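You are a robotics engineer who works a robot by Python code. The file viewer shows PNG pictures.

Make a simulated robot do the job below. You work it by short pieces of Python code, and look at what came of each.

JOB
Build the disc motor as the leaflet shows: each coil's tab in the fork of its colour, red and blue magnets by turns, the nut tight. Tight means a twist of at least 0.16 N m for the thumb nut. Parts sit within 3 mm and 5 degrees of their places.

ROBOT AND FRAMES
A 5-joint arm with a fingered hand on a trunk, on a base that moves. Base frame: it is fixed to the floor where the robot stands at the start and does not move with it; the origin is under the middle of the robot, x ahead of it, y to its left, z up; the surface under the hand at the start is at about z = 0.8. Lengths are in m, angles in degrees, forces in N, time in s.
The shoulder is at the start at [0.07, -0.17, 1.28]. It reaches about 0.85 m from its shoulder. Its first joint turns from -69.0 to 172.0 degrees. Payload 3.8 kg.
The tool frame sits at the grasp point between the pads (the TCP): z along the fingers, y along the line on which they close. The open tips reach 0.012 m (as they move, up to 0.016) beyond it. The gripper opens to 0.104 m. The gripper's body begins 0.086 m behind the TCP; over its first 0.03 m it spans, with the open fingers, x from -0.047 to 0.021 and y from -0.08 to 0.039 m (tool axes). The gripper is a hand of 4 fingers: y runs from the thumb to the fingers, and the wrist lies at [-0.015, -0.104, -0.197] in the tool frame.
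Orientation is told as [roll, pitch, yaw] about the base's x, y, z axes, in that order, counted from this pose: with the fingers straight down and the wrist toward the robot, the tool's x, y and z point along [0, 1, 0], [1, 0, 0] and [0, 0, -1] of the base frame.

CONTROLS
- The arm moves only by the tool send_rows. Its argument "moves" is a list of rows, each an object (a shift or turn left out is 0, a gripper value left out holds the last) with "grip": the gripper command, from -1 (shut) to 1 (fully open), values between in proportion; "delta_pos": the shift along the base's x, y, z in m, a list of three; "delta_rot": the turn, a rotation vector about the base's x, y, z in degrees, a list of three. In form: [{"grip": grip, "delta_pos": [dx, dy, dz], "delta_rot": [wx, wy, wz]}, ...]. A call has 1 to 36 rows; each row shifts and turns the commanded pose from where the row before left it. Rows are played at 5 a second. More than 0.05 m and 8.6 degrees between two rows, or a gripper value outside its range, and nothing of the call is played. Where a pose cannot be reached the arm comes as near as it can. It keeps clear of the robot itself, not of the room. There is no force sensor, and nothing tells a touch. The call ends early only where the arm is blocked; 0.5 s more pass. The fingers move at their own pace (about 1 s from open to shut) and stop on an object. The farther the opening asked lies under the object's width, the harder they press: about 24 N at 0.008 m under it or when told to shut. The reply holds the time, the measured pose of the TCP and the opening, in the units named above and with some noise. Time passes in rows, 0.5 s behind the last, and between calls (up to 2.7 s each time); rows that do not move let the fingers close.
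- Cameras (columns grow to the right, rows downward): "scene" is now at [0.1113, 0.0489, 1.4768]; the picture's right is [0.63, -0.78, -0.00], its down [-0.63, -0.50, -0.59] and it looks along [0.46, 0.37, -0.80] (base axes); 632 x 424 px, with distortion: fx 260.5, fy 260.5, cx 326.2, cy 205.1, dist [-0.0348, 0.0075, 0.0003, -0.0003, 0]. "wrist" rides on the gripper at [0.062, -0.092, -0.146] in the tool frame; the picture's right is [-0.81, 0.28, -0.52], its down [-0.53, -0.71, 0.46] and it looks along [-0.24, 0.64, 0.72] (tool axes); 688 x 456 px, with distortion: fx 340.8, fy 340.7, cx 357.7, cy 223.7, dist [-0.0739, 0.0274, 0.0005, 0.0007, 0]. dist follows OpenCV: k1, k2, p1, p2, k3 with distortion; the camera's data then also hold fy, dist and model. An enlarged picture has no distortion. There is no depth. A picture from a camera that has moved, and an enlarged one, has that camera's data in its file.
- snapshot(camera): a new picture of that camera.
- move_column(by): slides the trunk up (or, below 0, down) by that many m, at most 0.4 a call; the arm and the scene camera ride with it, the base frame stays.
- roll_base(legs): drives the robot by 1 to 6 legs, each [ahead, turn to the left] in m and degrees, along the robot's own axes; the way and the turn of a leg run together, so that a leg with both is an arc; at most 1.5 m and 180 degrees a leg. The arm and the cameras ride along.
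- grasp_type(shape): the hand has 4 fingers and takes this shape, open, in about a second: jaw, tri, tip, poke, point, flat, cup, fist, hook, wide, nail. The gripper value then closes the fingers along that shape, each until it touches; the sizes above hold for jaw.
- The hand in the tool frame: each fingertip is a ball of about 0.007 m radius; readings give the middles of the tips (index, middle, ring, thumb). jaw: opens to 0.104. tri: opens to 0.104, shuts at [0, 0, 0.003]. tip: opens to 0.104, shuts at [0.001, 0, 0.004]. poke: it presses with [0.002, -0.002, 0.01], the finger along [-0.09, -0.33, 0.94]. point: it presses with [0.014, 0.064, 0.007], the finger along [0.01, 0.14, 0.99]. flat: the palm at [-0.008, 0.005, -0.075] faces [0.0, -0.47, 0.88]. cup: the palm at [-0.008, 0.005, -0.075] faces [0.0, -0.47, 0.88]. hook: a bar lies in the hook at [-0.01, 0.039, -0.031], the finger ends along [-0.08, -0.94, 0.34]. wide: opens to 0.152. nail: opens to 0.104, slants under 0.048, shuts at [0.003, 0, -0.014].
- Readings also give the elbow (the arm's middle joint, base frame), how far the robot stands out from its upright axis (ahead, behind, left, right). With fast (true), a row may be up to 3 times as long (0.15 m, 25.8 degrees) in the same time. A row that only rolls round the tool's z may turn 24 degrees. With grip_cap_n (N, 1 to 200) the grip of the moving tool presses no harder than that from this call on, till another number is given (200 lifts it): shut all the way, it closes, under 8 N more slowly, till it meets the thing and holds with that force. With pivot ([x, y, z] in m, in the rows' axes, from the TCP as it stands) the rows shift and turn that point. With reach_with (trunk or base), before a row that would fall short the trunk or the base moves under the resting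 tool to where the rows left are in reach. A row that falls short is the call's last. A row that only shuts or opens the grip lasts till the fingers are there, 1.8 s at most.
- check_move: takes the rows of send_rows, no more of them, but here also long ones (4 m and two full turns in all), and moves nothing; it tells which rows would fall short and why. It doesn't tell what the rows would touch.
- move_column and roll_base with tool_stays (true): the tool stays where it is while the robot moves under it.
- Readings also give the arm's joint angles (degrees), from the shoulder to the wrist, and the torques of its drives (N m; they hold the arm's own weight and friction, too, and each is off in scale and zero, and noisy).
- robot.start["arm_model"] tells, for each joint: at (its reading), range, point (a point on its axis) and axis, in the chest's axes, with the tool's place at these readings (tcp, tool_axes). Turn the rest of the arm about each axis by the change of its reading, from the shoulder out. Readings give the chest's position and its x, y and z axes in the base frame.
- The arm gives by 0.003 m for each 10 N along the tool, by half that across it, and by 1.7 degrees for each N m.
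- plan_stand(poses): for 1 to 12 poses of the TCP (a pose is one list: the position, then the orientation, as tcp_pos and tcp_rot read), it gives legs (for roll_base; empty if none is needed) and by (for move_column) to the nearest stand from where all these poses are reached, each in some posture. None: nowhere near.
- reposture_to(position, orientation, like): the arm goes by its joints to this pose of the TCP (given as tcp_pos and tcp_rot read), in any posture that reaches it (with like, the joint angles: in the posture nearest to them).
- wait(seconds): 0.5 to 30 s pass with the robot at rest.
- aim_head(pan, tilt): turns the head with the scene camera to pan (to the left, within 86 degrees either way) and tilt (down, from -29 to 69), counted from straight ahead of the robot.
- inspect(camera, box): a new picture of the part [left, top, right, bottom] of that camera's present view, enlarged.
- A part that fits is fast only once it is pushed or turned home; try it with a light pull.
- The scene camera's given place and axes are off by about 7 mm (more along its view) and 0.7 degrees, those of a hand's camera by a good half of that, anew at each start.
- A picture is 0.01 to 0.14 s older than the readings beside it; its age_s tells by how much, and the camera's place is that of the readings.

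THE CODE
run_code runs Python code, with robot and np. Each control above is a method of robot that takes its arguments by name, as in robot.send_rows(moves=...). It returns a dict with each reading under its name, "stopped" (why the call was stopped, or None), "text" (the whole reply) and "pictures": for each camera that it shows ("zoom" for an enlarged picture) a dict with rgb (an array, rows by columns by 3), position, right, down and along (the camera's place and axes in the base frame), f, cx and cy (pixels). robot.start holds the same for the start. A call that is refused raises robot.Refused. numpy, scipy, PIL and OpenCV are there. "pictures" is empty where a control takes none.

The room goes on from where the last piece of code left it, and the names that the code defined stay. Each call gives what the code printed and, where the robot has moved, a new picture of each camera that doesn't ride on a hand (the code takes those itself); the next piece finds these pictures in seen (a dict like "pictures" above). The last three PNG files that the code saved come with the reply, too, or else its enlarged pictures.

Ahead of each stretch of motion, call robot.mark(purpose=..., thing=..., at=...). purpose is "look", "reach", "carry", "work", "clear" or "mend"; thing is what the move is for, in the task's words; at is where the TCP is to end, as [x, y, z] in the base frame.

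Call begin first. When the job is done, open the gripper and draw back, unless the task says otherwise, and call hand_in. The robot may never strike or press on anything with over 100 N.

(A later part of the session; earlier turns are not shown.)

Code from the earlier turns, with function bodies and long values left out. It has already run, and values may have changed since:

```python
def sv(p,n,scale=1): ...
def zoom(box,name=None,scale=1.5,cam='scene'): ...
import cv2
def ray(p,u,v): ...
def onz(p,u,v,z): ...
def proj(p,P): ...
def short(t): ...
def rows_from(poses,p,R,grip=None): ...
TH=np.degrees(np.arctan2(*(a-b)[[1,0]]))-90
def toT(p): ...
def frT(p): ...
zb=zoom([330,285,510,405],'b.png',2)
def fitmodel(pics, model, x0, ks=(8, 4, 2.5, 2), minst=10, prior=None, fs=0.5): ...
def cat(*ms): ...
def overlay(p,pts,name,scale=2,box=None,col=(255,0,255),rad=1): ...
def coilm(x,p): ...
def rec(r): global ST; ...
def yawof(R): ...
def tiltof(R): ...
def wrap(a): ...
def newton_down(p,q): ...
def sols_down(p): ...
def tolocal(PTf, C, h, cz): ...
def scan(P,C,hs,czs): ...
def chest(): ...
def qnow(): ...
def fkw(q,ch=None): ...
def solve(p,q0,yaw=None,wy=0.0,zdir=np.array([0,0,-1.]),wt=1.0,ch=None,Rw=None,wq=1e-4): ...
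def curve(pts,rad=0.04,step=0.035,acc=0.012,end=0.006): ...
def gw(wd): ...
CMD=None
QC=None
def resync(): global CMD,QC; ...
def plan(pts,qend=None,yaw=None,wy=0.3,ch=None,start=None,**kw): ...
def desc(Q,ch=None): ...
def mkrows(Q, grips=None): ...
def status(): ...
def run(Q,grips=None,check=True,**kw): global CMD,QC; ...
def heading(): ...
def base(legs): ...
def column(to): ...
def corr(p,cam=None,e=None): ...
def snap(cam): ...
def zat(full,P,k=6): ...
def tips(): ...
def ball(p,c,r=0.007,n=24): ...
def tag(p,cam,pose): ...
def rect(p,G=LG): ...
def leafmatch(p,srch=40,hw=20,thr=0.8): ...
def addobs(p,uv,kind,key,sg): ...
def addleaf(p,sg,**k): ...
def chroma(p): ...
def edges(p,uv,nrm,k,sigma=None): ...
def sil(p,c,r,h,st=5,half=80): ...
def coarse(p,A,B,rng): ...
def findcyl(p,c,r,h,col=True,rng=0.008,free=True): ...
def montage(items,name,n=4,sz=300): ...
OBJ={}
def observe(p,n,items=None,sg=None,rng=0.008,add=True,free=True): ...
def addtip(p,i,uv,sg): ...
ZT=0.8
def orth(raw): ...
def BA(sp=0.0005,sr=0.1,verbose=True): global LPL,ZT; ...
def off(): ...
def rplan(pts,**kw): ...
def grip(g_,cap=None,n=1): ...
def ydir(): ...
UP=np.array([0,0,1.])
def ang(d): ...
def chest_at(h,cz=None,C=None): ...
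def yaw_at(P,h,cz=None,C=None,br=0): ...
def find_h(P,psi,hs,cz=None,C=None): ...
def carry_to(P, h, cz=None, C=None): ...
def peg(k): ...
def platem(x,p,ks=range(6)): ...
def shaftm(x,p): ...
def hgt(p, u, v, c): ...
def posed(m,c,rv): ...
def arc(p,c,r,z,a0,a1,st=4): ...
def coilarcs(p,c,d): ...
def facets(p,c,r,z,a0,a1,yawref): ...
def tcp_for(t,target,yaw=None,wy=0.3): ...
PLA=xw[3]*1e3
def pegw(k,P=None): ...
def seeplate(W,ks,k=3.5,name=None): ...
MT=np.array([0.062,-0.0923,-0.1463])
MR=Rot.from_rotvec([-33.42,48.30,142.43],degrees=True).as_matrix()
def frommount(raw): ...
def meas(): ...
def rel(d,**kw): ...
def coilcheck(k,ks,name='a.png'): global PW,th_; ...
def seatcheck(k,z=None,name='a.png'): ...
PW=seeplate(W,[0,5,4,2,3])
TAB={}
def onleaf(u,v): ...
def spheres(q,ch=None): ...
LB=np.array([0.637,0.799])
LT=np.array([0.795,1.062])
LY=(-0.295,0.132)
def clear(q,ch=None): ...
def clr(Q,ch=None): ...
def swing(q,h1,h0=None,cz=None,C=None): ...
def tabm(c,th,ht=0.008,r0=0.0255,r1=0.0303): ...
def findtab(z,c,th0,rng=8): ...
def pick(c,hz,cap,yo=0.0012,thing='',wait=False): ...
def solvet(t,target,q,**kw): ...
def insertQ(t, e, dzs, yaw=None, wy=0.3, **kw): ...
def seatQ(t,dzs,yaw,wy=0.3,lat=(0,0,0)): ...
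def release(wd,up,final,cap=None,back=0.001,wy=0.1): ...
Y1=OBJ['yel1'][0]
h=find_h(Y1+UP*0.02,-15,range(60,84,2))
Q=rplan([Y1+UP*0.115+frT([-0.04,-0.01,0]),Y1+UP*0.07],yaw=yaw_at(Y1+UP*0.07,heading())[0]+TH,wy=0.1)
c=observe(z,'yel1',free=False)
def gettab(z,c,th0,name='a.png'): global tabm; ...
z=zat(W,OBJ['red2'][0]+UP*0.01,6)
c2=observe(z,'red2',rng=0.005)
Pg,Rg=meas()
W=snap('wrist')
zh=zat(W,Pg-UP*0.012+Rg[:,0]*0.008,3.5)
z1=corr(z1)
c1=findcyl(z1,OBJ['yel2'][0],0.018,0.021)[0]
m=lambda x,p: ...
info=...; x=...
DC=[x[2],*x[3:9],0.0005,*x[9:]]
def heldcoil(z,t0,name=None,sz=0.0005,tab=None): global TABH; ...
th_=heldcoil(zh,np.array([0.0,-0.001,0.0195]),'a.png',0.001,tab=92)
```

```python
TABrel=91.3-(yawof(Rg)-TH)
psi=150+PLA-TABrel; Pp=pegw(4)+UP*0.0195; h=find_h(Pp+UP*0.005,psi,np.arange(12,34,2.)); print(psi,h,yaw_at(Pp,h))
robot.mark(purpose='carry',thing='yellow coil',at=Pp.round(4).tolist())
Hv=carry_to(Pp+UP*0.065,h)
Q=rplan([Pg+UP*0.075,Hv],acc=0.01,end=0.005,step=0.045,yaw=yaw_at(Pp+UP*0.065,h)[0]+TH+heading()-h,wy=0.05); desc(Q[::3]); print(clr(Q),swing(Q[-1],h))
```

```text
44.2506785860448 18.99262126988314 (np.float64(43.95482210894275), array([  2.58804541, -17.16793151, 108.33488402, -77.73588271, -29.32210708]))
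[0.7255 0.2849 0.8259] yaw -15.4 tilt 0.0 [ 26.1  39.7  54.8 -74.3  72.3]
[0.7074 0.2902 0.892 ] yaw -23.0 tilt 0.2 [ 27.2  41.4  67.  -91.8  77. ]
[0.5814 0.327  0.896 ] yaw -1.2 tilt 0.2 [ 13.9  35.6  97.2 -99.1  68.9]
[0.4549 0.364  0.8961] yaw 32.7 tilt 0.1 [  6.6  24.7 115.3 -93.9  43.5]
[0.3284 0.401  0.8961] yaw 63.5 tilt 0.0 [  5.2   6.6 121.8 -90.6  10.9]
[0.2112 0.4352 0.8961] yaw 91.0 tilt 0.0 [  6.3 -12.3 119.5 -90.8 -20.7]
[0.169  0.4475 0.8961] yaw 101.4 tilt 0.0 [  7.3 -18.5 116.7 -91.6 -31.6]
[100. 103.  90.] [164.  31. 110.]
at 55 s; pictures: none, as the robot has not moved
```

```python
def okrows(Q):
    rows,_=mkrows(Q); t=robot.check_move(moves=rows[:36])['text']; print(len(rows),short(t)[:300]); return 'every row is in reach' in t
Qd=[solve(carry_to(Pp+UP*dz,h),Q[-1]) for dz in (0.04,0.02,0.0)]
if okrows(list(Q)+Qd):
    run(Q); base([[0,h-heading()]]); status()
    W=snap('wrist'); sv(W,'w.png',1.5)
    def coilcheck(k,ks,name='a.png',tab=None):
        global PW,th_
        W=snap('wrist'); PW=seeplate(W,ks); ph,Rh=meas(); zh=zat(W,ph-UP*0.012+Rh[:,0]*(0.008 if tab is not None else 0),3.5 if tab is not None else 4); th_=heldcoil(zh,th_,name,0.0007,tab=tab)
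        e=ph+Rh@th_-pegw(k); print('coil - peg mm',(toT(e)*1e3).round(2)); return e
    e=coilcheck(4,[4,5,3,0],tab=150)
```

```text
31 would fall short: row 25, 26, 27, 28 (row 25: the arm would meet the robot's body; short by 0.018 m and 4.0 degrees; no clear posture reaches the last pose from here; with reach_with the robot looks for a place from which the rows are in reach)
at 55 s; pictures: scene
```

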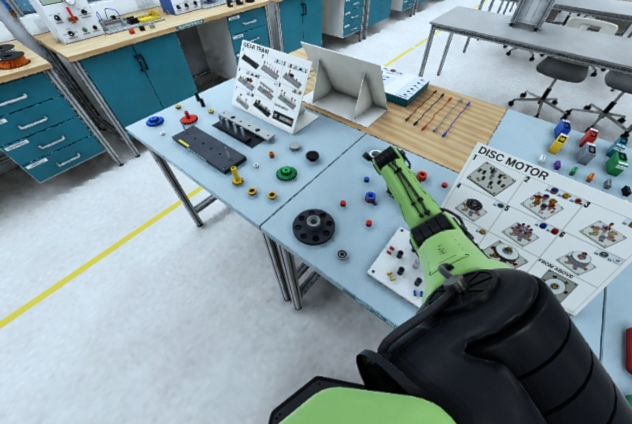

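```python
def qok(q,via=None):
    pts=[QC]+([via] if via is not None else [])+[np.array(q,float)]; Q=[]
    for a,b in zip(pts[:-1],pts[1:]): Q+=[a+(b-a)*s_ for s_ in np.linspace(0,1,17)[1:]]
    rows=rows_from([fkw(x) for x in Q],*CMD); t=robot.check_move(moves=rows)['text']; return 'every row is in reach' in t,t
for q1 in (-5,2,8,15,25,35):
    lo,hi=-22,10
    for i in range(5):
        md=(lo+hi)/2; ok_,t=qok([q1,md,105,-80,-15],np.array([q1,15,105,-80,10.]))
        if ok_: hi=md
        else: lo=md
    print(q1,hi)
for cz in (1.16,1.2,1.24,1.28):
    h_=find_h(Pp+UP*0.005,psi,np.arange(12,40,2.),cz); print(cz,h_, None if h_ is None else yaw_at(Pp,h_,cz))
```

```text
-5 -10.0
2 -10.0
8 -10.0
15 -9.0
25 -12.0
35 -15.0
1.16 24.928117698538937 (np.float64(44.090854400670196), array([  11.65275567,  -12.42693039,  126.24111442, -102.94379797,  -20.48363562]))
1.2 23.561963174188474 (np.float64(44.04663127968027), array([  7.43432411, -13.69296723, 121.50909939, -94.39655588, -22.94049565]))
1.24 21.638396462578243 (np.float64(44.00300872158243), array([  4.41442913, -15.27121542, 115.58167315, -86.01238932, -25.85547955]))
1.28 19.01543193754891 (np.float64(43.955154470124995), array([  2.59714276, -17.1526412 , 108.39395949, -77.79702699, -29.29406366]))
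at 55 s; pictures: scene
```

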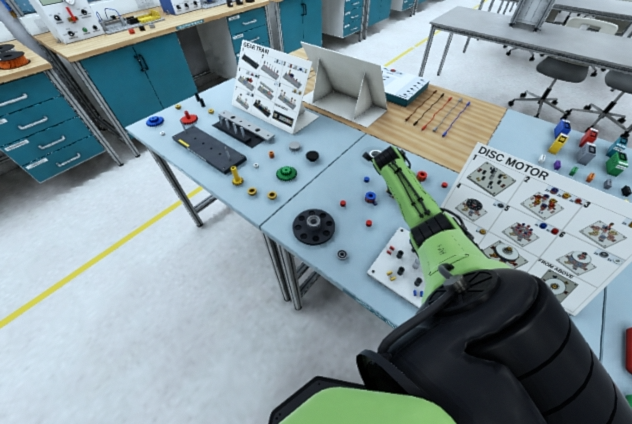

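```python
def Cnow(): return toT(chest()[0])[:2]
def arc_end(C,h0,L,dh):
    a=np.radians(dh); k=1 if abs(a)<1e-6 else np.sin(a/2)/(a/2); m=np.radians(h0+dh/2); return np.array(C)+L*k*np.array([np.cos(m),np.sin(m)])
def sweep(q,legs,cz=None):
    C=Cnow();h0=heading();o=[]
    for L,dh in legs:
        for s_ in np.linspace(0,1,15): o.append(clear(q,chest_at(h0+dh*s_,cz,arc_end(C,h0,L*s_,dh*s_))))
        C=arc_end(C,h0,L,dh);h0+=dh
    return (np.min(o,0)*1e3).round(0)
L=-0.11; h=35
for i in range(3):
    C=arc_end(Cnow(),heading(),L,h-heading()); h=find_h(Pp+UP*0.005,psi,np.arange(20,50,2.),None,C)
print(C,h,yaw_at(Pp,h,None,C))
Hv=carry_to(Pp+UP*0.065,h,None,C)
Q=rplan([Pg+UP*0.075,Hv],acc=0.01,end=0.005,step=0.045,yaw=yaw_at(Pp+UP*0.065,h,None,C)[0]+TH+heading()-h,wy=0.05); desc(Q[-1:]); print(clr(Q),sweep(Q[-1],[[L,h-heading()]]))
Qd=[solve(carry_to(Pp+UP*dz,h,None,C),Q[-1]) for dz in (0.04,0.02,0.0)]
def coilcheck(k,ks,name='a.png',tab=None):
    global PW,th_
    W=snap('wrist'); PW=seeplate(W,ks); ph,Rh=meas(); zh=zat(W,ph-UP*0.012+Rh[:,0]*(0.008 if tab is not None else 0),3.5 if tab is not None else 4); th_=heldcoil(zh,th_,name,0.0007,tab=tab)
    e=ph+Rh@th_-pegw(k); print('coil - peg mm',(toT(e)*1e3).round(2)); return e
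if okrows(list(Q)+Qd):
    run(Q); base([[L,h-heading()]]); status()
    W=snap('wrist'); sv(W,'w.png',1.5)
```

```text
[-0.06885555 -0.08222087] 27.827711700103812 (np.float64(44.116446196817236), array([ 16.31234676, -10.30768415,  91.81866963, -72.54065878, -16.56391213]))
[0.2255 0.523  0.896 ] yaw 90.7 tilt 0.0 [ 19.9 -11.  100.3 -84.8 -17.4]
[100. 103. 107.] [164.  30. 122.]
32 would fall short: row 28, 29, 30 (row 28: the arm would meet the robot's body; short by 0.006 m and 1.0 degrees; no clear posture reaches the last pose from here; it does with the base -0.1 m ahead and 0.0 to the left and the trunk moved by -0.15; with reach_with the robot looks for a place from whi
at 55 s; pictures: scene
```

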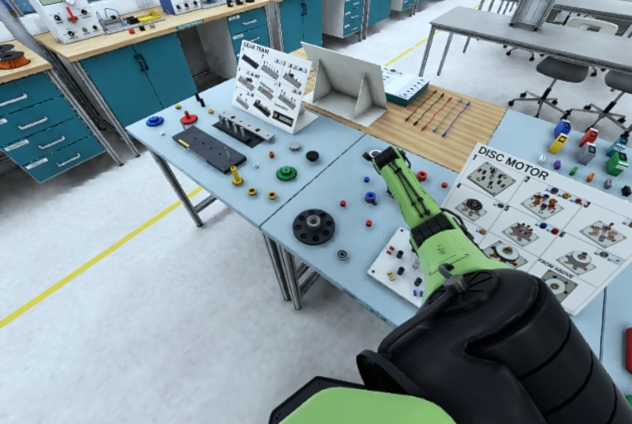

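```python
L=-0.12; C=arc_end(Cnow(),heading(),L,0); h=find_h(Pp+UP*0.005,psi,np.arange(20,56,2.),None,C)
print(C,h,yaw_at(Pp,h,None,C))
Hv=carry_to(Pp+UP*0.065,h,None,C); legs=[[L,0],[0,h-heading()]]
Q=rplan([Pg+UP*0.075,Hv],acc=0.01,end=0.005,step=0.045,yaw=yaw_at(Pp+UP*0.065,h,None,C)[0]+TH+heading()-h,wy=0.05); desc(Q[-1:]); print(clr(Q),sweep(Q[-1],legs))
Qd=[solve(carry_to(Pp+UP*dz,h,None,C),Q[-1]) for dz in (0.04,0.02,0.0)]
if okrows(list(Q)+Qd):
    run(Q); base(legs); status()
    W=snap('wrist'); sv(W,'w.png',1.5)
    e=coilcheck(4,[4,5,3,0],tab=150)
```

```text
[-0.03600648 -0.11415744] 39.34408916385949 (np.float64(44.2061111861251), array([ 10.43925839,  -3.2717352 , 101.02026316, -74.59190695,  -5.33690662]))
[0.2805 0.4759 0.896 ] yaw 78.1 tilt 0.0 [ 14.4  -3.4 109.6 -87.2  -5.5]
[100. 103. 102.] [163.  29. 105.]
28 every row is in reach
t=60.7 T [0.2787 0.4761 0.8945] yaw 78.2 tilt 0.23 err mm [-1.59  0.16 -1.52] deg [0.07 0.23 0.09] w 0.0259 q [ 14.4  -3.7 109.5 -87.   -5.6] cz 1.2803 tq [10.41 -0.98  6.13  0.72  0.06] stopped None
base [-0.0363 -0.1169  1.2804] h 39.64 [0.0151, -0.1199, 64.5] None t 63.6
t=63.6 T [0.4578 0.1292 0.8961] yaw 44.9 tilt 0.27 err mm [0. 0. 0.] deg [0. 0. 0.] w 0.0259 q [ 14.4  -3.7 109.5 -87.   -5.6] cz 1.2804 tq [10.25 -0.07  5.91  0.72  0.06] stopped None
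plate [0.5059 0.1034 0.8128] {'med': 0.16, 'n': 104, 'inl': 0.76}
tab 149.9 tool [-1.92 -0.37 18.79] tilt(table axes) [-2.14  0.65] {'med': 0.34, 'n': 136, 'inl': 0.84}
coil - peg mm [-1.92 -1.63 64.49]
at 64 s; pictures: scene, w.png, a.png
```

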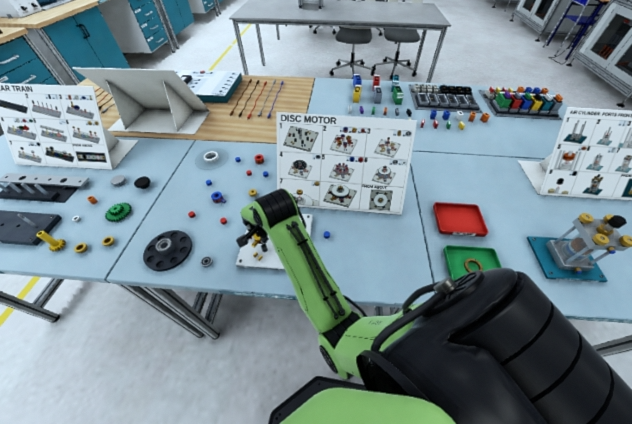

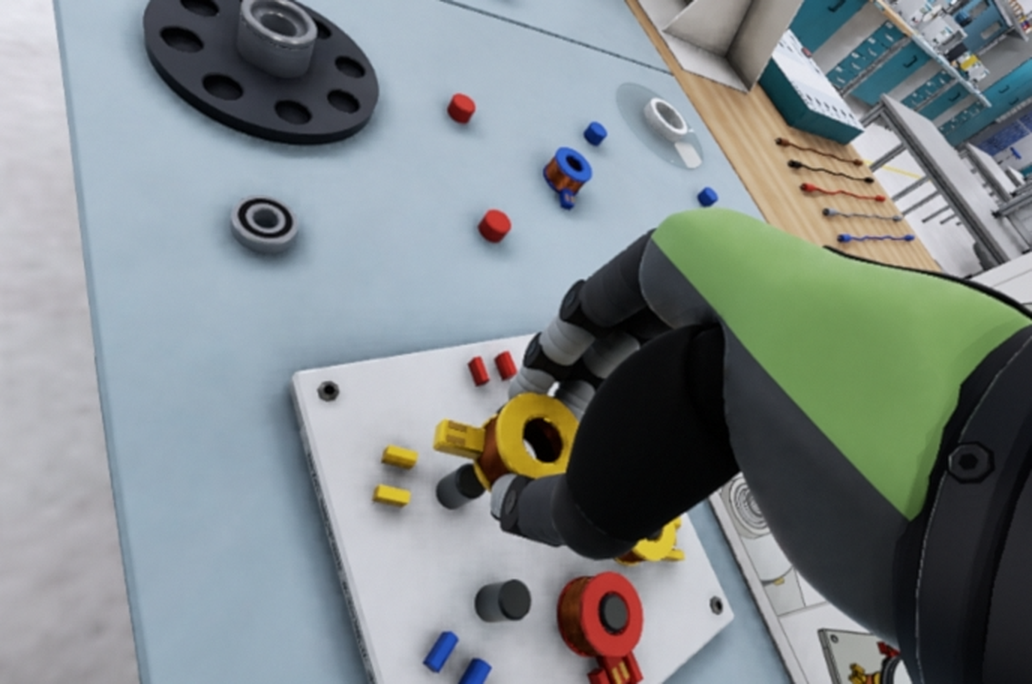

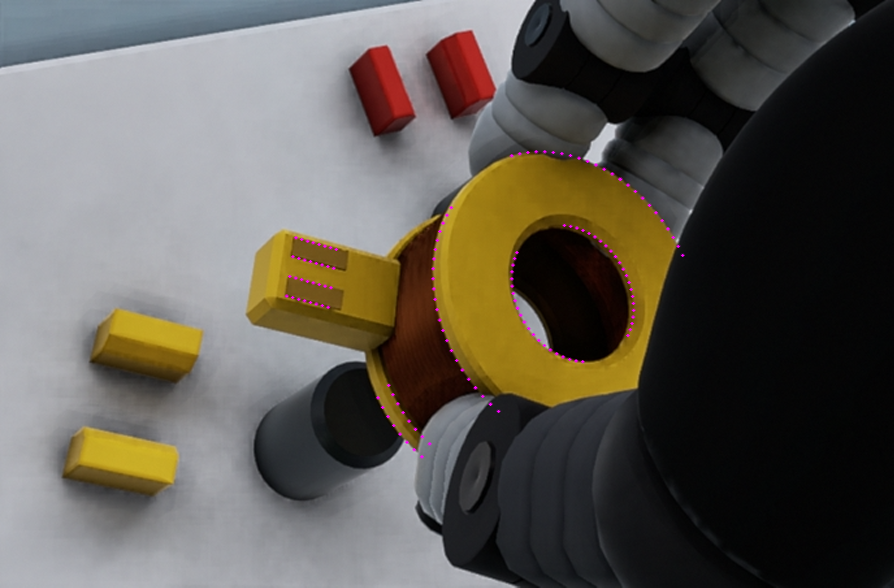

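```python
ph,Rh=meas(); z6=zat(W,ph-UP*0.008+Rh[:,0]*0.005,5.2)
for t0 in ([0,-0.001,0.0195],[0,-0.001,0.018],[-0.002,0,0.021]):
    t_=heldcoil(z6,np.array(t0),'a.png',0.003,tab=150)
print(ST['fingertips'])
```

```text
tab 149.8 tool [-1.88 -0.39 18.72] tilt(table axes) [-1.99  0.7 ] {'med': 0.32, 'n': 136, 'inl': 0.83}
tab 149.8 tool [-1.87 -0.41 18.71] tilt(table axes) [-2.   0.7] {'med': 0.31, 'n': 136, 'inl': 0.83}
tab 149.8 tool [-1.88 -0.4  18.72] tilt(table axes) [-1.99  0.7 ] {'med': 0.32, 'n': 136, 'inl': 0.82}
[[0.0091, 0.0182, 0.0038], [-0.0087, 0.0197, 0.0043], [-0.025, -0.0045, -0.0661], [0.0008, -0.0229, 0.003]]
at 64 s; pictures: a.png
```

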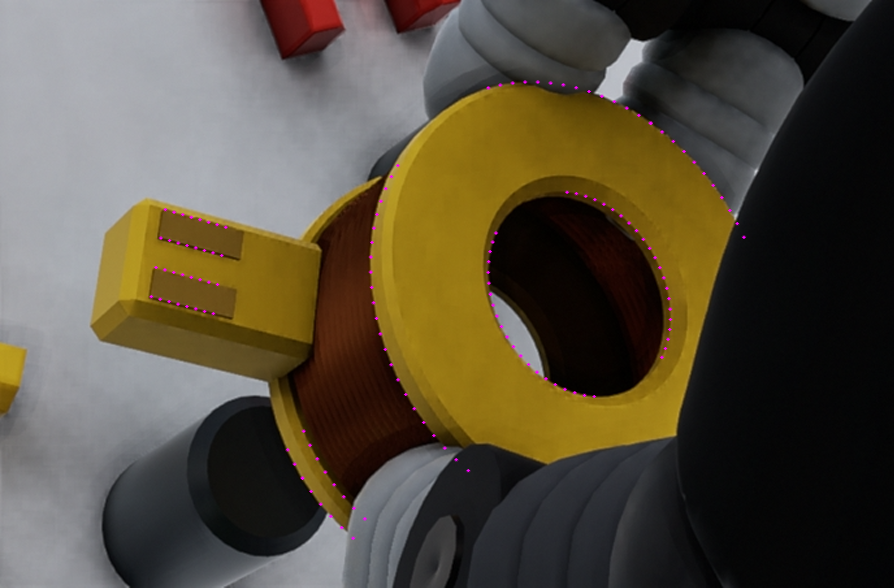

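```python
psi=yawof(meas()[1])-TH+(150+PLA-150.3)
Q=insertQ(th_,e,[0.058,0.047,0.037,0.031,0.028],yaw=psi,wy=0.15); run(Q)
e=coilcheck(4,[4,3],tab=150,name=None)
if np.linalg.norm(e[:2])<0.002:
    e[:2]*=0.7
    Q=insertQ(th_,e,[0.026,0.023,0.019,0.015,0.011,0.007,0.004,0.001,-0.001],yaw=psi,wy=0.3); desc(Q[-1:]); run(Q)
    sv(zat(snap('wrist'),pegw(4)+UP*0.015+frT([-0.008,0.005,0]),4),'b.png',1.3)
```

```text
t=65.2 T [0.4602 0.1302 0.8574] yaw 45.2 tilt 0.22 err mm [ 0.56 -0.92 -2.18] deg [-0.24  0.01  0.01] w 0.0259 q [ 12.3  -3.5 104.4 -80.   -6. ] cz 1.2804 tq [10.41 -0.03  6.21  0.73  0.1 ] stopped None
plate [0.5062 0.1025 0.8111] {'med': 0.18, 'n': 63, 'inl': 0.98}
tab 150.1 tool [-1.85 -0.36 18.74] tilt(table axes) [-2.49  0.6 ] {'med': 0.25, 'n': 136, 'inl': 0.9}
coil - peg mm [ 0.25  0.32 27.49]
[0.4595 0.1309 0.8311] yaw 44.9 tilt 0.0 [ 10.7  -3.5 100.6 -74.4  -5.7]
t=67.5 T [0.4592 0.1309 0.8317] yaw 45.2 tilt 0.04 err mm [-0.22 -0.73  1.53] deg [-0.06 -0.01  0.28] w 0.0259 q [ 10.8  -3.5 100.7 -74.6  -6. ] cz 1.2793 tq [ 8.52 -0.55  5.15  0.65  0.09] stopped None
at 67 s; pictures: scene, b.png
```

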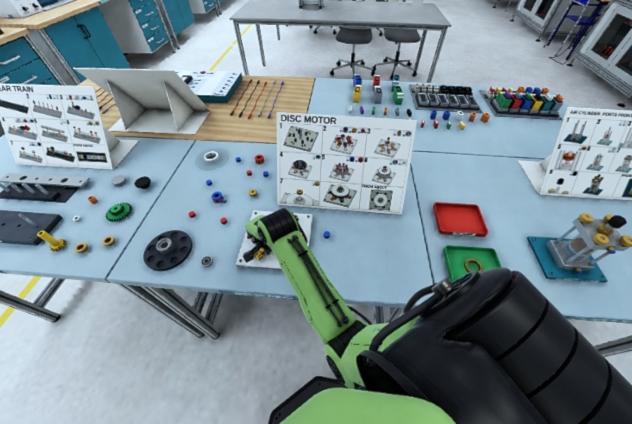

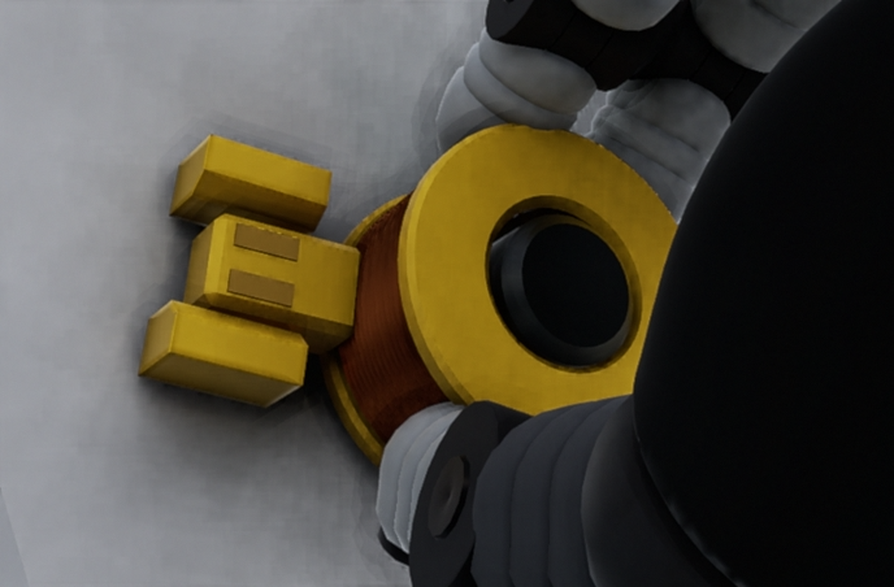

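```python
robot.mark(purpose='clear',thing='yellow coil',at=(pegw(4)+UP*0.115).round(4).tolist())
release(0.039,[UP*0.10],0.058)
W=snap('wrist'); sv(zat(W,pegw(4)+UP*0.015+frT([-0.008,0.005,0]),5),'a.png',1.3)
R2=OBJ['red2'][0]
for C in [(0.02,0.2),(0.05,0.2),(0.08,0.2)]:
    print(C); scan(toT(R2+UP*0.02),C,range(40,82,3),[1.08,1.12,1.16,1.2,1.24,1.28,1.32])
S=snap('scene'); zb_=zoom([255,365,400,424],'b.png',2)
```

```text
t=69.0 T [0.4567 0.1285 0.8299] yaw 45.2 tilt 0.19 err mm [-2.72 -3.16 -0.27] deg [-0.16 -0.13  0.24] w 0.0385 q [ 10.5  -3.6 100.9 -74.6  -6.1] cz 1.2798 tq [11.08  0.03  5.91  1.79  0.06] stopped None
tips [[0.0094, 0.0273, 0.0042], [-0.009, 0.0253, 0.0044], [-0.0007, -0.0277, 0.0037]]
clear [133.   3.  98.]
t=71.5 T [0.4595 0.1285 0.9301] yaw 45.7 tilt 0.07 err mm [-2.58 -2.8  -0.42] deg [-0.   -0.14 -0.  ] w 0.0567 q [ 17.8  -3.8 112.8 -93.7  -6.2] cz 1.2809 tq [11.35 -0.25  5.02  0.76  0.13] stopped None
(0.02, 0.2)
         40    43    46    49    52    55    58    61    64    67    70    73    76    79
1.08     -6   -10   -15   -20   -25   -31   -37   -43   -49   -55   -60   -64   -67   -68
1.12     -6   -10   -15   -20   -25   -31   -37   -43   -49   -55   -60   -63   -65   -65
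1.16     -6   -10   -14   -19   -24   -30   -36   -42   -48   -53   -57   -60   -61     .
1.20     -4    -8   -12   -17   -22   -27   -33   -39   -44   -49   -52   -53     .     .
1.24      .     .    -8   -13   -18   -23   -28   -33   -38   -41   -43     .     .     .
1.28      .     .     .     .     .     .     .     .     .     .     .     .     .     .
1.32      .     .     .     .     .     .     .     .     .     .     .     .     .     .
(0.05, 0.2)
         40    43    46    49    52    55    58    61    64    67    70    73    76    79
1.08    -10   -14   -19   -25   -31   -38   -45   -53   -61   -68   -74   -79   -82   -84
1.12     -9   -14   -19   -25   -31   -38   -46   -54   -62     .   -75   -79   -81   -82
1.16     -9   -13   -18   -24   -30   -37   -45   -53   -61   -68   -73   -76   -78     .
1.20     -7   -12   -16   -22   -28   -35   -42   -50   -58     .   -69   -71     .     .
1.24     -5    -9   -14   -19   -24   -31   -38   -45   -52   -58     .     .     .     .
1.28     -3    -6   -10   -15   -20   -25   -32   -38   -45   -49   -52     .     .     .
1.32      .     .     .    -8   -13   -18   -23   -28   -33   -35     .     .     .     .
(0.08, 0.2)
         40    43    46    49    52    55    58    61    64    67    70    73    76    79
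1.08    -12   -17   -23   -29   -37   -45   -54   -64     .     .     .   -96   -99  -101
1.12    -12   -17   -22   -29   -37   -45   -55   -66   -76   -85   -91   -95   -98   -98
1.16    -11   -16   -21   -28   -35   -44   -54   -65   -76   -84   -89   -92   -94     .
1.20     -9   -14   -19   -25   -33   -42   -52   -62   -73   -80   -85   -87     .     .
1.24     -7   -11   -16   -22   -29   -37   -47   -57   -67   -74   -78   -80     .     .
1.28     -5    -9   -13   -18   -24   -31   -40   -50   -59   -66   -69     .     .     .
1.32     -2    -5    -9   -13   -19   -25   -32   -40   -48   -55   -58     .     .     .
at 72 s; pictures: scene, a.png, b.png
```

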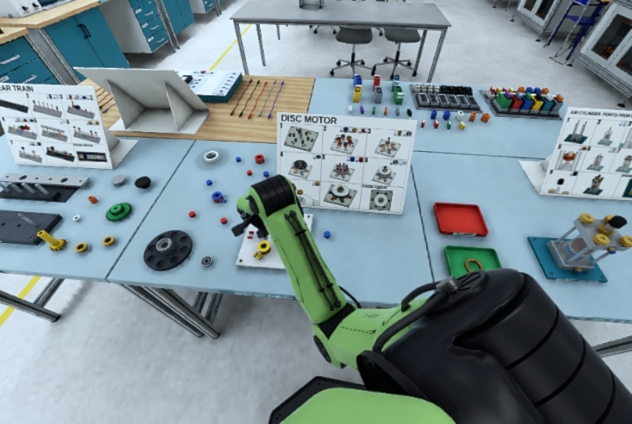

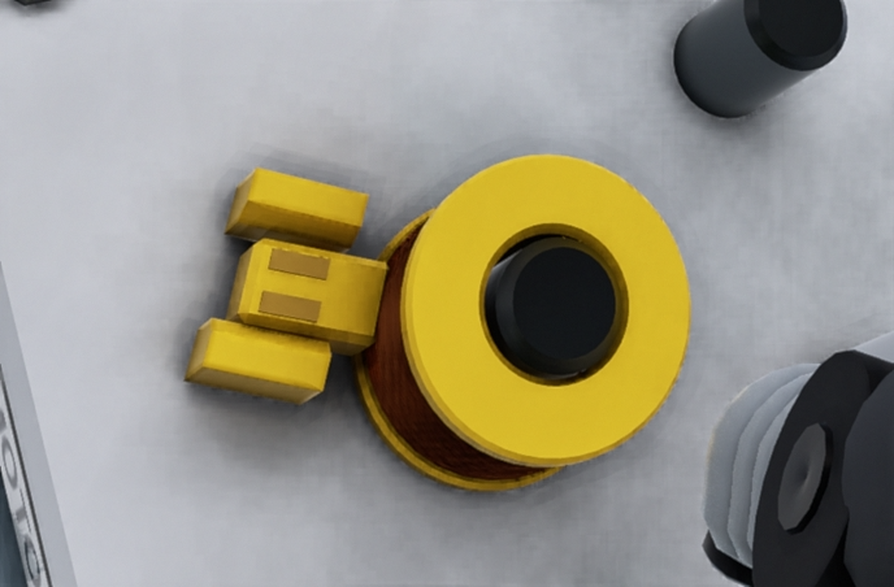

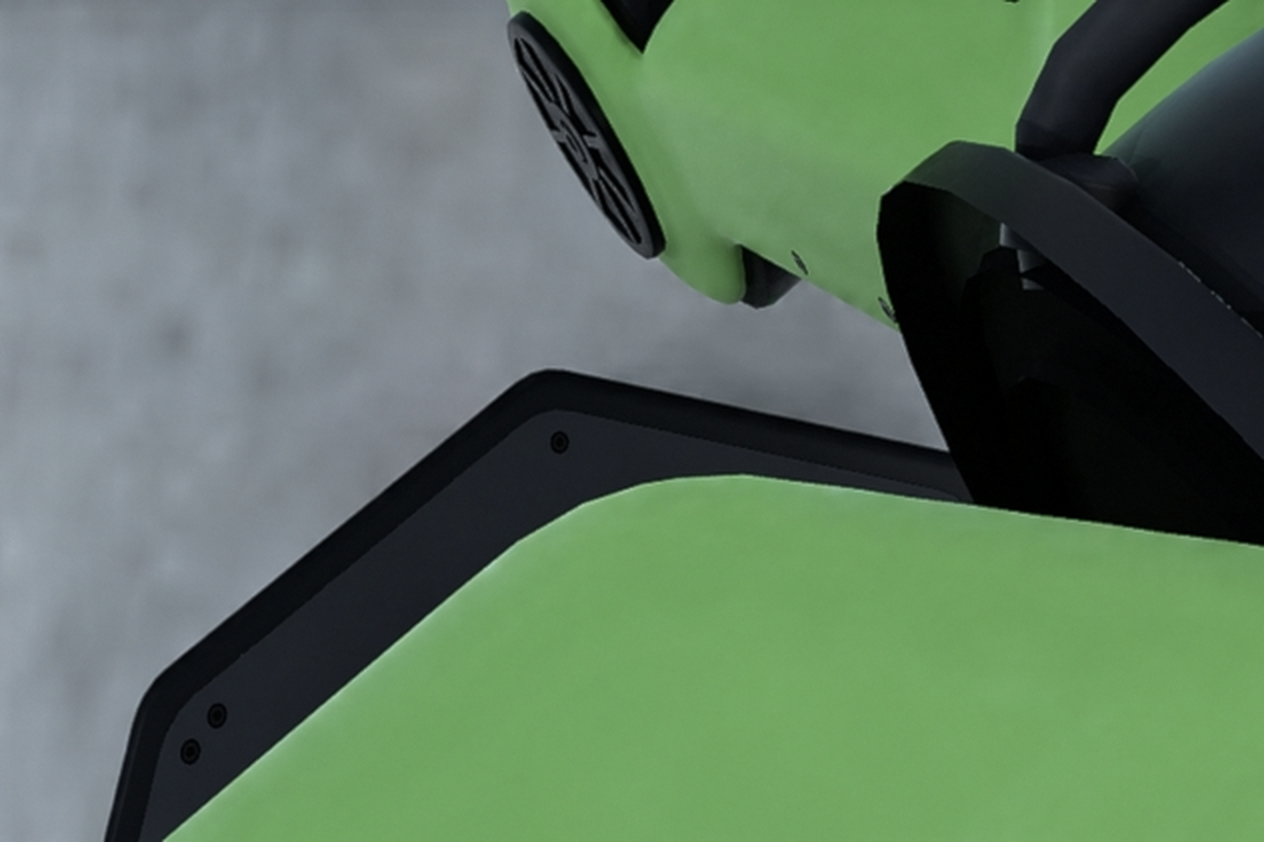

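```python
def tri(rays):
    A=sum(np.eye(3)-np.outer(d,d) for o,d in rays); b=sum((np.eye(3)-np.outer(d,d))@o for o,d in rays); X=np.linalg.solve(A,b)
    return X,max(np.linalg.norm(np.cross(X-o,d)) for o,d in rays)
Pc,Rc=chest(); Pc=Pc*[1,1,0]
def loc(r): return Rc.T@(r[0]-Pc),Rc.T@r[1]
print(tri([ray(corr(zb,'scene'),42/2,470/2),loc(ray(corr(zb_,'scene'),148/2,690/2))]))
print(tri([ray(corr(zb,'scene'),325/2,722/2),loc(ray(corr(zb_,'scene'),550/2,370/2))]))
HANDPOLY=np.array([(1032,318),(950,272),(830,245),(720,207),(665,215),(590,265),(540,320),(520,360),(560,395),(575,430),(560,490),(490,510),(472,540),(490,575),(620,575),(740,480),(790,560),(900,650),(915,684),(1032,684)])/1.5
HM=np.zeros((456,688),np.uint8); cv2.fillPoly(HM,[HANDPOLY.astype(np.int32)],1)
def campose(q,ch=None):
    p,R=fkw(q,ch); Rm=R@MR; c=dict(W); c['position']=p+R@MT; c['right'],c['down'],c['along']=Rm.T; return c
def seesleaf(o,P):
    o=toT(o);P=toT(P); n=np.array([LT[1]-LB[1],0,-(LT[0]-LB[0])]); b=np.array([LB[0],0,LB[1]]); t=((b-o)@n)/((P-o)@n); X=o+(P-o)*t[:,None]
    return ~((t>0)&(t<1)&(X[:,2]<LT[1])&(X[:,1]<LY[1])&(X[:,1]>LY[0]))
def vismap(c):
    ys=np.arange(0.16,-0.31,-0.03)
    for x in (0.83,0.87,0.91):
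        P=frT(np.c_[np.full(len(ys),x),ys,np.full(len(ys),0.81)]); uv=proj(c,P); ok=(uv[:,0]>0)&(uv[:,0]<687)&(uv[:,1]>0)&(uv[:,1]<455)&((P-c['position'])@c['along']>0.05)
        ok&=HM[np.clip(uv[:,1].astype(int),0,455),np.clip(uv[:,0].astype(int),0,687)]==0; ok&=seesleaf(c['position'],P)
        print('   ',x,''.join('#' if o else '.' for o in ok))
C=(0.07,0.2)
for h,cz in ((67,1.24),(70,1.2)):
    ch=chest_at(h,cz,C); q=yaw_at(R2+UP*0.02,h,cz,C)[1]
    for d in ([0,0,0.02],[0,0,0.07],[0,0.02,0.12],[0,0.05,0.2],[-0.03,0.1,0.12]):
        q=solve(R2+frT(d),q,ch=ch); desc([q],ch); print(clr(q,ch)); vismap(campose(q,ch))
```

```text
(array([0.25060472, 0.10300879, 0.22722543]), np.float64(0.0009978400143389576))
(array([ 0.25447972, -0.10951558,  0.18373421]), np.float64(0.003785988327681668))
[0.8658 0.2462 0.8191] yaw -68.7 tilt 0.0 [ 38.5  49.7  27.2 -83.7  97.6]
[128. 180. 166.]
    0.83 .........#######
    0.87 .......#########
    0.91 ################
[0.8658 0.2462 0.8691] yaw -75.7 tilt 0.0 [ 41.3  52.   31.9 -94.3 100.1]
[110. 193. 216.]
    0.83 ..........######
    0.87 ......##########
    0.91 ################
[0.8658 0.2662 0.9191] yaw -73.3 tilt 0.0 [  41.9   53.4   41.4 -102.8   96.7]
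[110. 196. 254.]
    0.83 ..............##
    0.87 #.........######
    0.91 ################
[0.8658 0.2962 0.9991] yaw -60.9 tilt 0.0 [  43.6   55.8   55.4 -110.4   84. ]
[117. 205. 267.]
    0.83 ##..............
    0.87 ##..............
    0.91 ##..............
[0.8358 0.3462 0.9191] yaw -56.0 tilt 0.0 [  36.3   48.3   58.5 -106.    89.6]
[168. 170. 220.]
    0.83 ................
    0.87 ................
    0.91 ..............##
[0.8658 0.2462 0.8191] yaw -79.3 tilt 0.0 [ 43.6  54.1  22.5 -90.3 102.7]
[129. 186. 166.]
    0.83 ......##########
    0.87 ...#############
    0.91 ################
[0.8658 0.2462 0.8691] yaw -84.3 tilt 0.0 [  45.6   56.6   28.3 -100.1  103.7]
[111. 194. 216.]
    0.83 ......##########
    0.87 ################
    0.91 ################
[0.8658 0.2662 0.9191] yaw -80.4 tilt 0.0 [  45.5   58.    38.7 -108.2   99.3]
[111. 195. 240.]
    0.83 #........#######
    0.87 ################
    0.91 ################
[0.8658 0.2962 0.9991] yaw -60.4 tilt 2.2 [  46.1   60.6   54.6 -114.    79.5]
[119. 198. 251.]
    0.83 ##..............
    0.87 ##..............
    0.91 ##..............
[0.8358 0.3462 0.9191] yaw -66.7 tilt 0.0 [  40.8   52.4   54.8 -113.4   95.1]
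[164. 176. 208.]
    0.83 ............####
    0.87 .........#######
    0.91 ################
at 72 s; pictures: none, as the robot has not moved
```

```python
def legs_to(C,h,back=False):
    d=np.array(C)-Cnow(); a=np.degrees(np.arctan2(d[1],d[0])); L=np.linalg.norm(d)
    if back: a=wrap(a+180);L=-L
    return [l for l in [[0,wrap(a-heading())],[L,0],[0,wrap(h-a)]] if abs(l[0])>1e-3 or abs(l[1])>0.3]
C=(0.08,0.2); legs=legs_to(C,67); print(legs,sweep(QC,legs))
robot.mark(purpose='reach',thing='red coil',at=(R2+UP*0.02).round(4).tolist())
base(legs); status(); print(ST['stands out'])
S=snap('scene'); sv(zat(S,frT([0.85,0.13,0.8]),4),'a.png',1.5)
```

```text
[[0, np.float64(30.45967737652694)], [np.float64(0.3374887230796268), 0], [0, np.float64(-3.154206491981597)]] [180.  41. 113.]
base [0.0777 0.2033 1.2788] h 67.08 [-0.0105, 0.2154, 91.8] None t 75.8
t=75.8 T [0.4038 0.6485 0.9312] yaw 73.0 tilt 0.05 err mm [0. 0. 0.] deg [0. 0. 0.] w 0.0567 q [ 17.8  -3.8 112.7 -93.6  -6.1] cz 1.2788 tq [10.55 -0.64  5.22  0.69  0.08] stopped None
[0.609, 0.272, 0.309, 0.309]
at 76 s; pictures: scene, a.png
```

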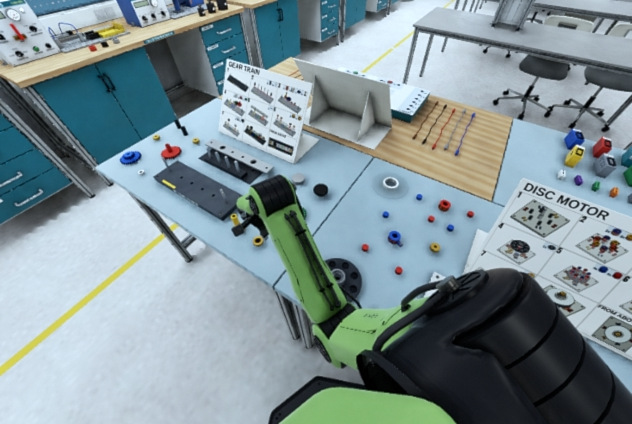

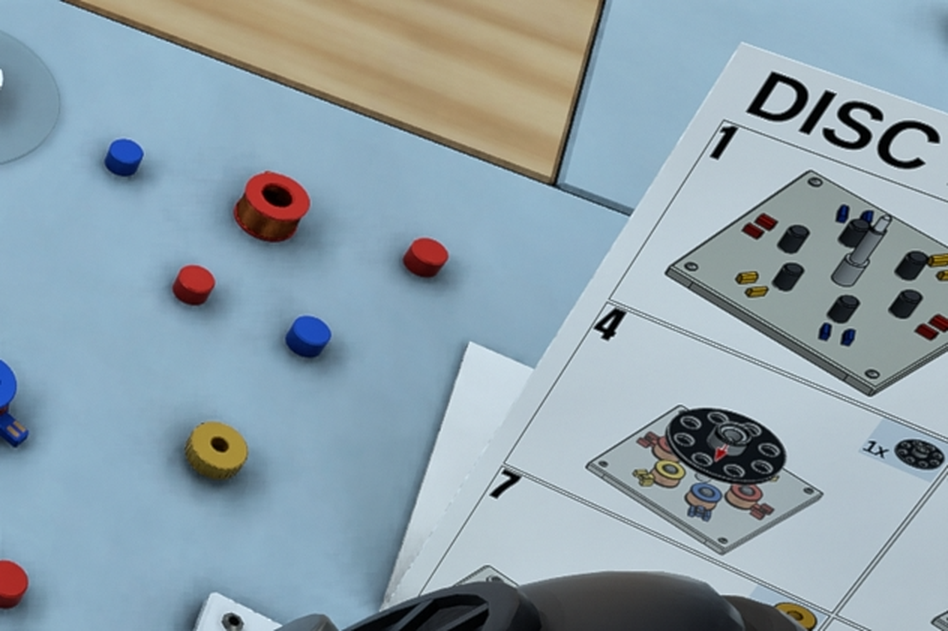

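```python
print([toT(onz(S,u,v,0.8)).round(2) for u,v in [(293,163),(318,138),(222,131)]])
ye=yaw_at(R2+UP*0.13,heading())[0]; print(ye)
Q=rplan([R2+UP*0.13],yaw=ye+TH,wy=0.05,step=0.045); desc(Q[::3]); desc(Q[-1:]); print(clr(Q),clr(Q[-1],chest_at(heading(),1.22)))
run(Q); column(1.22); status()
W=snap('wrist'); sv(W,'w.png',1.8)
```

```text
[array([0.77, 0.82, 0.8 ]), array([0.96, 0.83, 0.8 ]), array([0.78, 1.22, 0.8 ])]
-82.98019805866875
[0.4082 0.6448 0.9312] yaw 71.8 tilt 0.0 [ 17.4  -3.  113.8 -94.3  -4.8]
[0.4729 0.5884 0.9309] yaw 53.4 tilt 0.0 [ 13.1   8.8 119.6 -96.7  14.5]
[0.5701 0.5038 0.9304] yaw 20.4 tilt 0.0 [   8.7   27.2  120.3 -103.7   48.7]
[0.6672 0.4192 0.93  ] yaw -18.8 tilt 3.1 [   9.1   40.1  109.4 -114.    80.8]
[0.7644 0.3346 0.9295] yaw -43.3 tilt 10.6 [  12.2   48.6   89.5 -114.    93.7]
[0.8485 0.2613 0.9292] yaw -89.0 tilt 0.1 [  43.8   51.4   34.  -105.9  110.5]
[0.8658 0.2462 0.9291] yaw -83.0 tilt 0.0 [  43.1   53.    32.7 -100.6  104.4]
[ 90.  88. 104.] [111. 189. 217.]
t=83.4 T [0.8666 0.2469 0.9285] yaw -82.9 tilt 0.31 err mm [-0.53  0.71 -0.97] deg [0.3  0.   0.06] w 0.0568 q [  43.4   52.8   32.4 -100.4  104.4] cz 1.2798 tq [10.38 12.77  4.67 -0.03  0.09] stopped None
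cz [-0.0134, 0.2167, 1.2189] None t 84.7
t=84.7 T [0.866  0.2469 0.8706] yaw -83.0 tilt 0.20 err mm [0. 0. 0.] deg [0. 0. 0.] w 0.0568 q [  43.3   52.9   32.8 -100.8  104.5] cz 1.2189 tq [ 9.99 12.14  4.3   0.02  0.12] stopped None
at 85 s; pictures: scene, w.png
```

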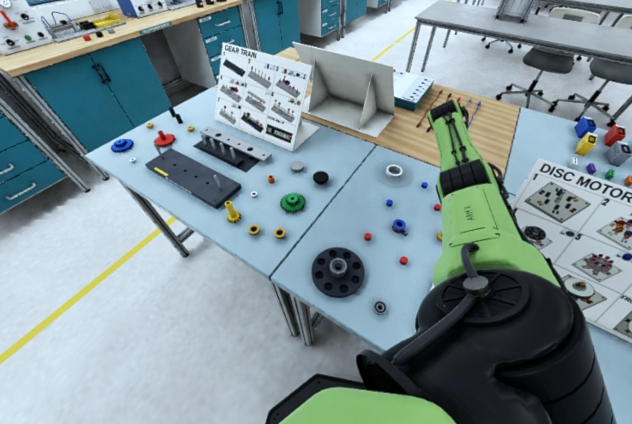

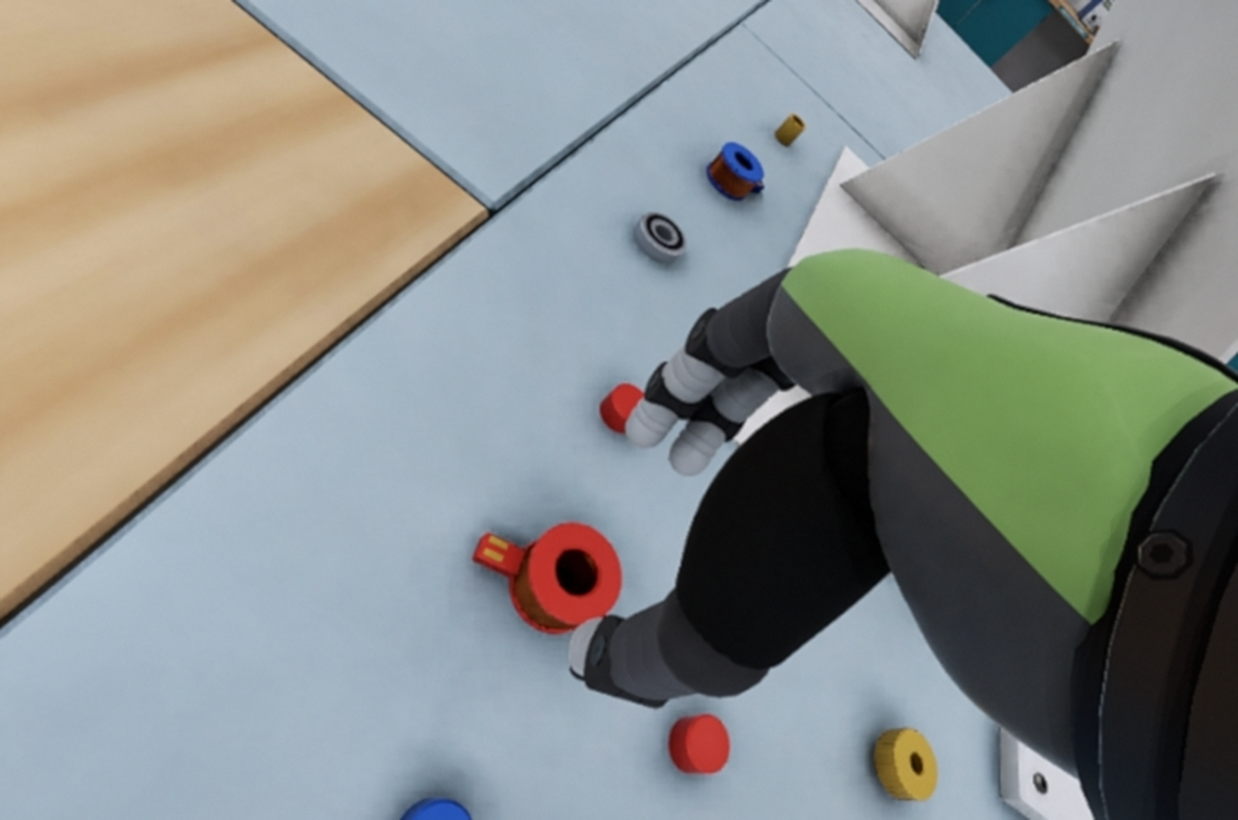

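```python
f=lambda u,v,z: toT(onz(W,u/1.8,v/1.8,ZT+z)).round(3)
print('bearing',f(662,235,0.008),'coil',f(736,170,0.011),'spacer',f(790,129,0.012))
print('base plate corner',f(845,148,0.003),'gusset feet',f(842,186,0.003),f(940,277,0.003),'back edge',f(490,212,0),f(743,22,0))
zb2=zat(W,onz(W,660/1.8,237/1.8,ZT+0.005)); zcb=zat(W,onz(W,760/1.8,152/1.8,ZT+0.01))
sv(zb2,'a.png',1.3); sv(zcb,'b.png',1.5)
z=zat(W,R2+UP*0.012,5); c=observe(z,'red2',free=False); TAB['red2']=gettab(z,c,14.7,'c.png')
Wback=W
```

```text
bearing [0.913 0.038 0.807] coil [ 0.901 -0.08   0.81 ] spacer [ 0.884 -0.202  0.811]
base plate corner [ 0.827 -0.287  0.802] gusset feet [ 0.815 -0.212  0.802] [ 0.687 -0.217  0.802] back edge [0.987 0.108 0.799] [ 0.985 -0.361  0.799]
red2 wrist [0.863  0.2448 0.7991] d [-2.8 -1.4] r 17.80 h 20.00 {'med': 0.32, 'n': 54, 'inl': 0.74}
tab 11.100000000000003 11.14514511012157 {'med': 0.34, 'n': 32, 'inl': 0.97}
at 85 s; pictures: a.png, b.png, c.png
```

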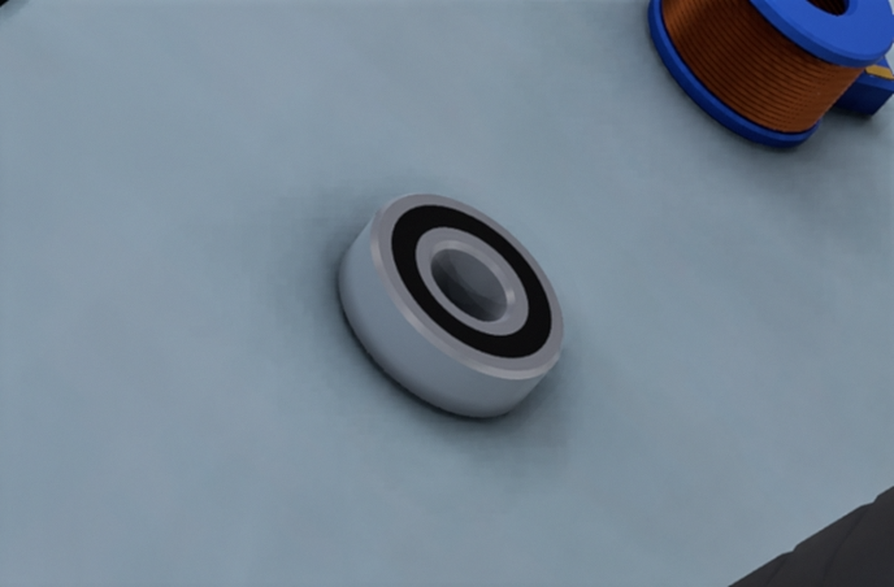

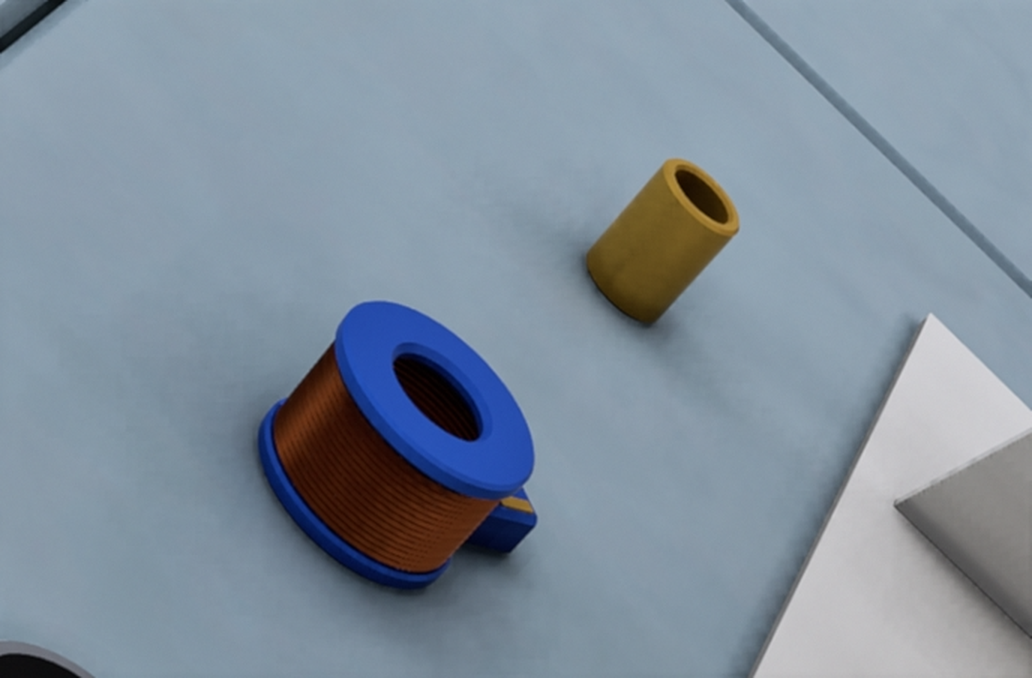

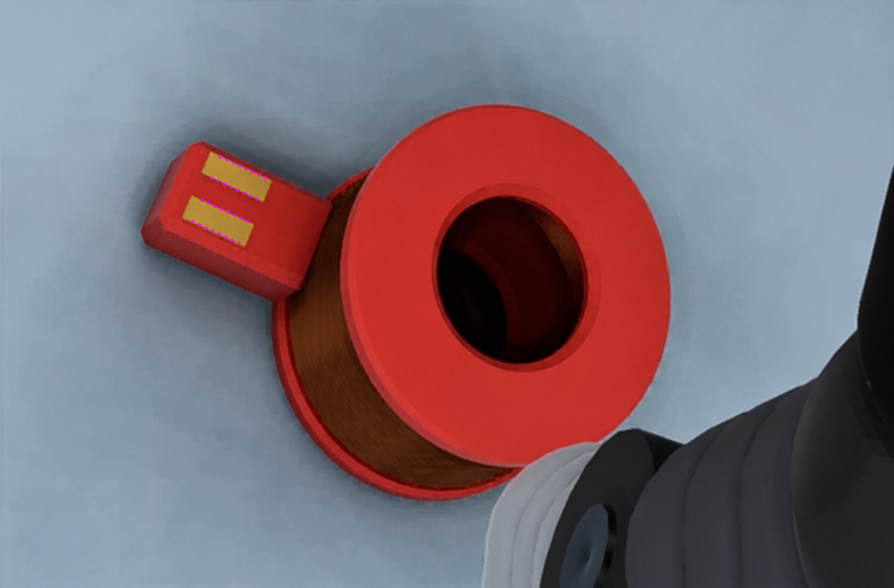

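```python
HID={}
cb_,r_,h_,info=findcyl(zcb,frT([0.901,-0.08,ZT]),0.018,0.021); HID['blue2']=cb_; print(toT(cb_),r_,h_,info['inl'])
cs_,r_,h_,info=findcyl(zcb,frT([0.884,-0.202,ZT]),0.0085,0.024); HID['spacer']=cs_; print(toT(cs_),r_,h_,info['inl'])
cb2,r_,h_,info=findcyl(zb2,frT([0.913,0.038,ZT]),0.016,0.010,col=False); HID['bear2']=cb2; print(toT(cb2),r_,h_,info['inl'])
print('blue2 tab',ang(onz(zcb,517/1.5,503/1.5,ZT+0.0072)-cb_),np.linalg.norm((onz(zcb,517/1.5,503/1.5,ZT+0.0072)-cb_)[:2]))
pick(c,0.0195,15)
Pg,Rg=meas(); W=snap('wrist'); zh=zat(W,Pg-UP*0.012+Rg[:,0]*0.008,3.5); th_=heldcoil(zh,np.array([0.0,-0.0015,0.019]),'a.png',0.0005,tab=TAB['red2'])
Pp=pegw(5)+UP*0.019
scan(toT(Pp),Cnow(),range(0,50,3),[1.22,1.26,1.3,1.34,1.38])
```

```text
[ 0.9007693  -0.07739508  0.79908642] 0.017668694032718025 0.021410621666705706 0.99
[ 0.88400513 -0.19648661  0.79908642] 0.00821748187072733 0.023990337623442153 1.0
[0.91216084 0.0374745  0.79908642] 0.015290661287586492 0.009241383223008454 0.61
blue2 tab -135.91360643235794 0.029234760945570676
t=86.4 T [0.8632 0.2424 0.8174] yaw -79.3 tilt 0.37 err mm [ 0.06 -1.31 -0.85] deg [-0.36 -0.07  0.11] w 0.0568 q [ 40.4  50.4  27.6 -91.8 104.8] cz 1.2189 tq [10.81 12.77  4.21  0.03  0.07] stopped None
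t=88.1 T [0.8637 0.2425 0.8172] yaw -79.3 tilt 0.29 err mm [ 0.57 -1.19 -1.02] deg [-0.27 -0.1   0.13] w 0.0271 q [ 40.5  50.4  27.4 -91.6 104.7] cz 1.2189 tq [ 9.73 12.69  4.44 -0.11  0.09] stopped None
tips [[0.0091, 0.0201, 0.0041], [-0.0094, 0.0179, 0.0032], [-0.0001, -0.023, 0.003]]
tab 9.8 tool [ 2.56 -0.75 16.95] tilt(table axes) [0.09 0.32] {'med': 0.17, 'n': 147, 'inl': 0.94}
          0     3     6     9    12    15    18    21    24    27    30    33    36    39    42    45    48
1.22     26    23    21    18    16    14    12    10     9     7     5     3     .     .     .     .     .
1.26     23    21    19    17    16    14    13    12    11    10     9     8     8     8    12     .     .
1.30     21    19    18    17    15    14    14    13    12    12    12    12    13    15    20     .     .
1.34     19    18    17    16    15    15    14    14    14    14    14    15    16    19    23     .     .
1.38     17    16    16    15    15    15    14    15    15    15    16    17    19    21    24    29     .
at 88 s; pictures: scene, a.png
```

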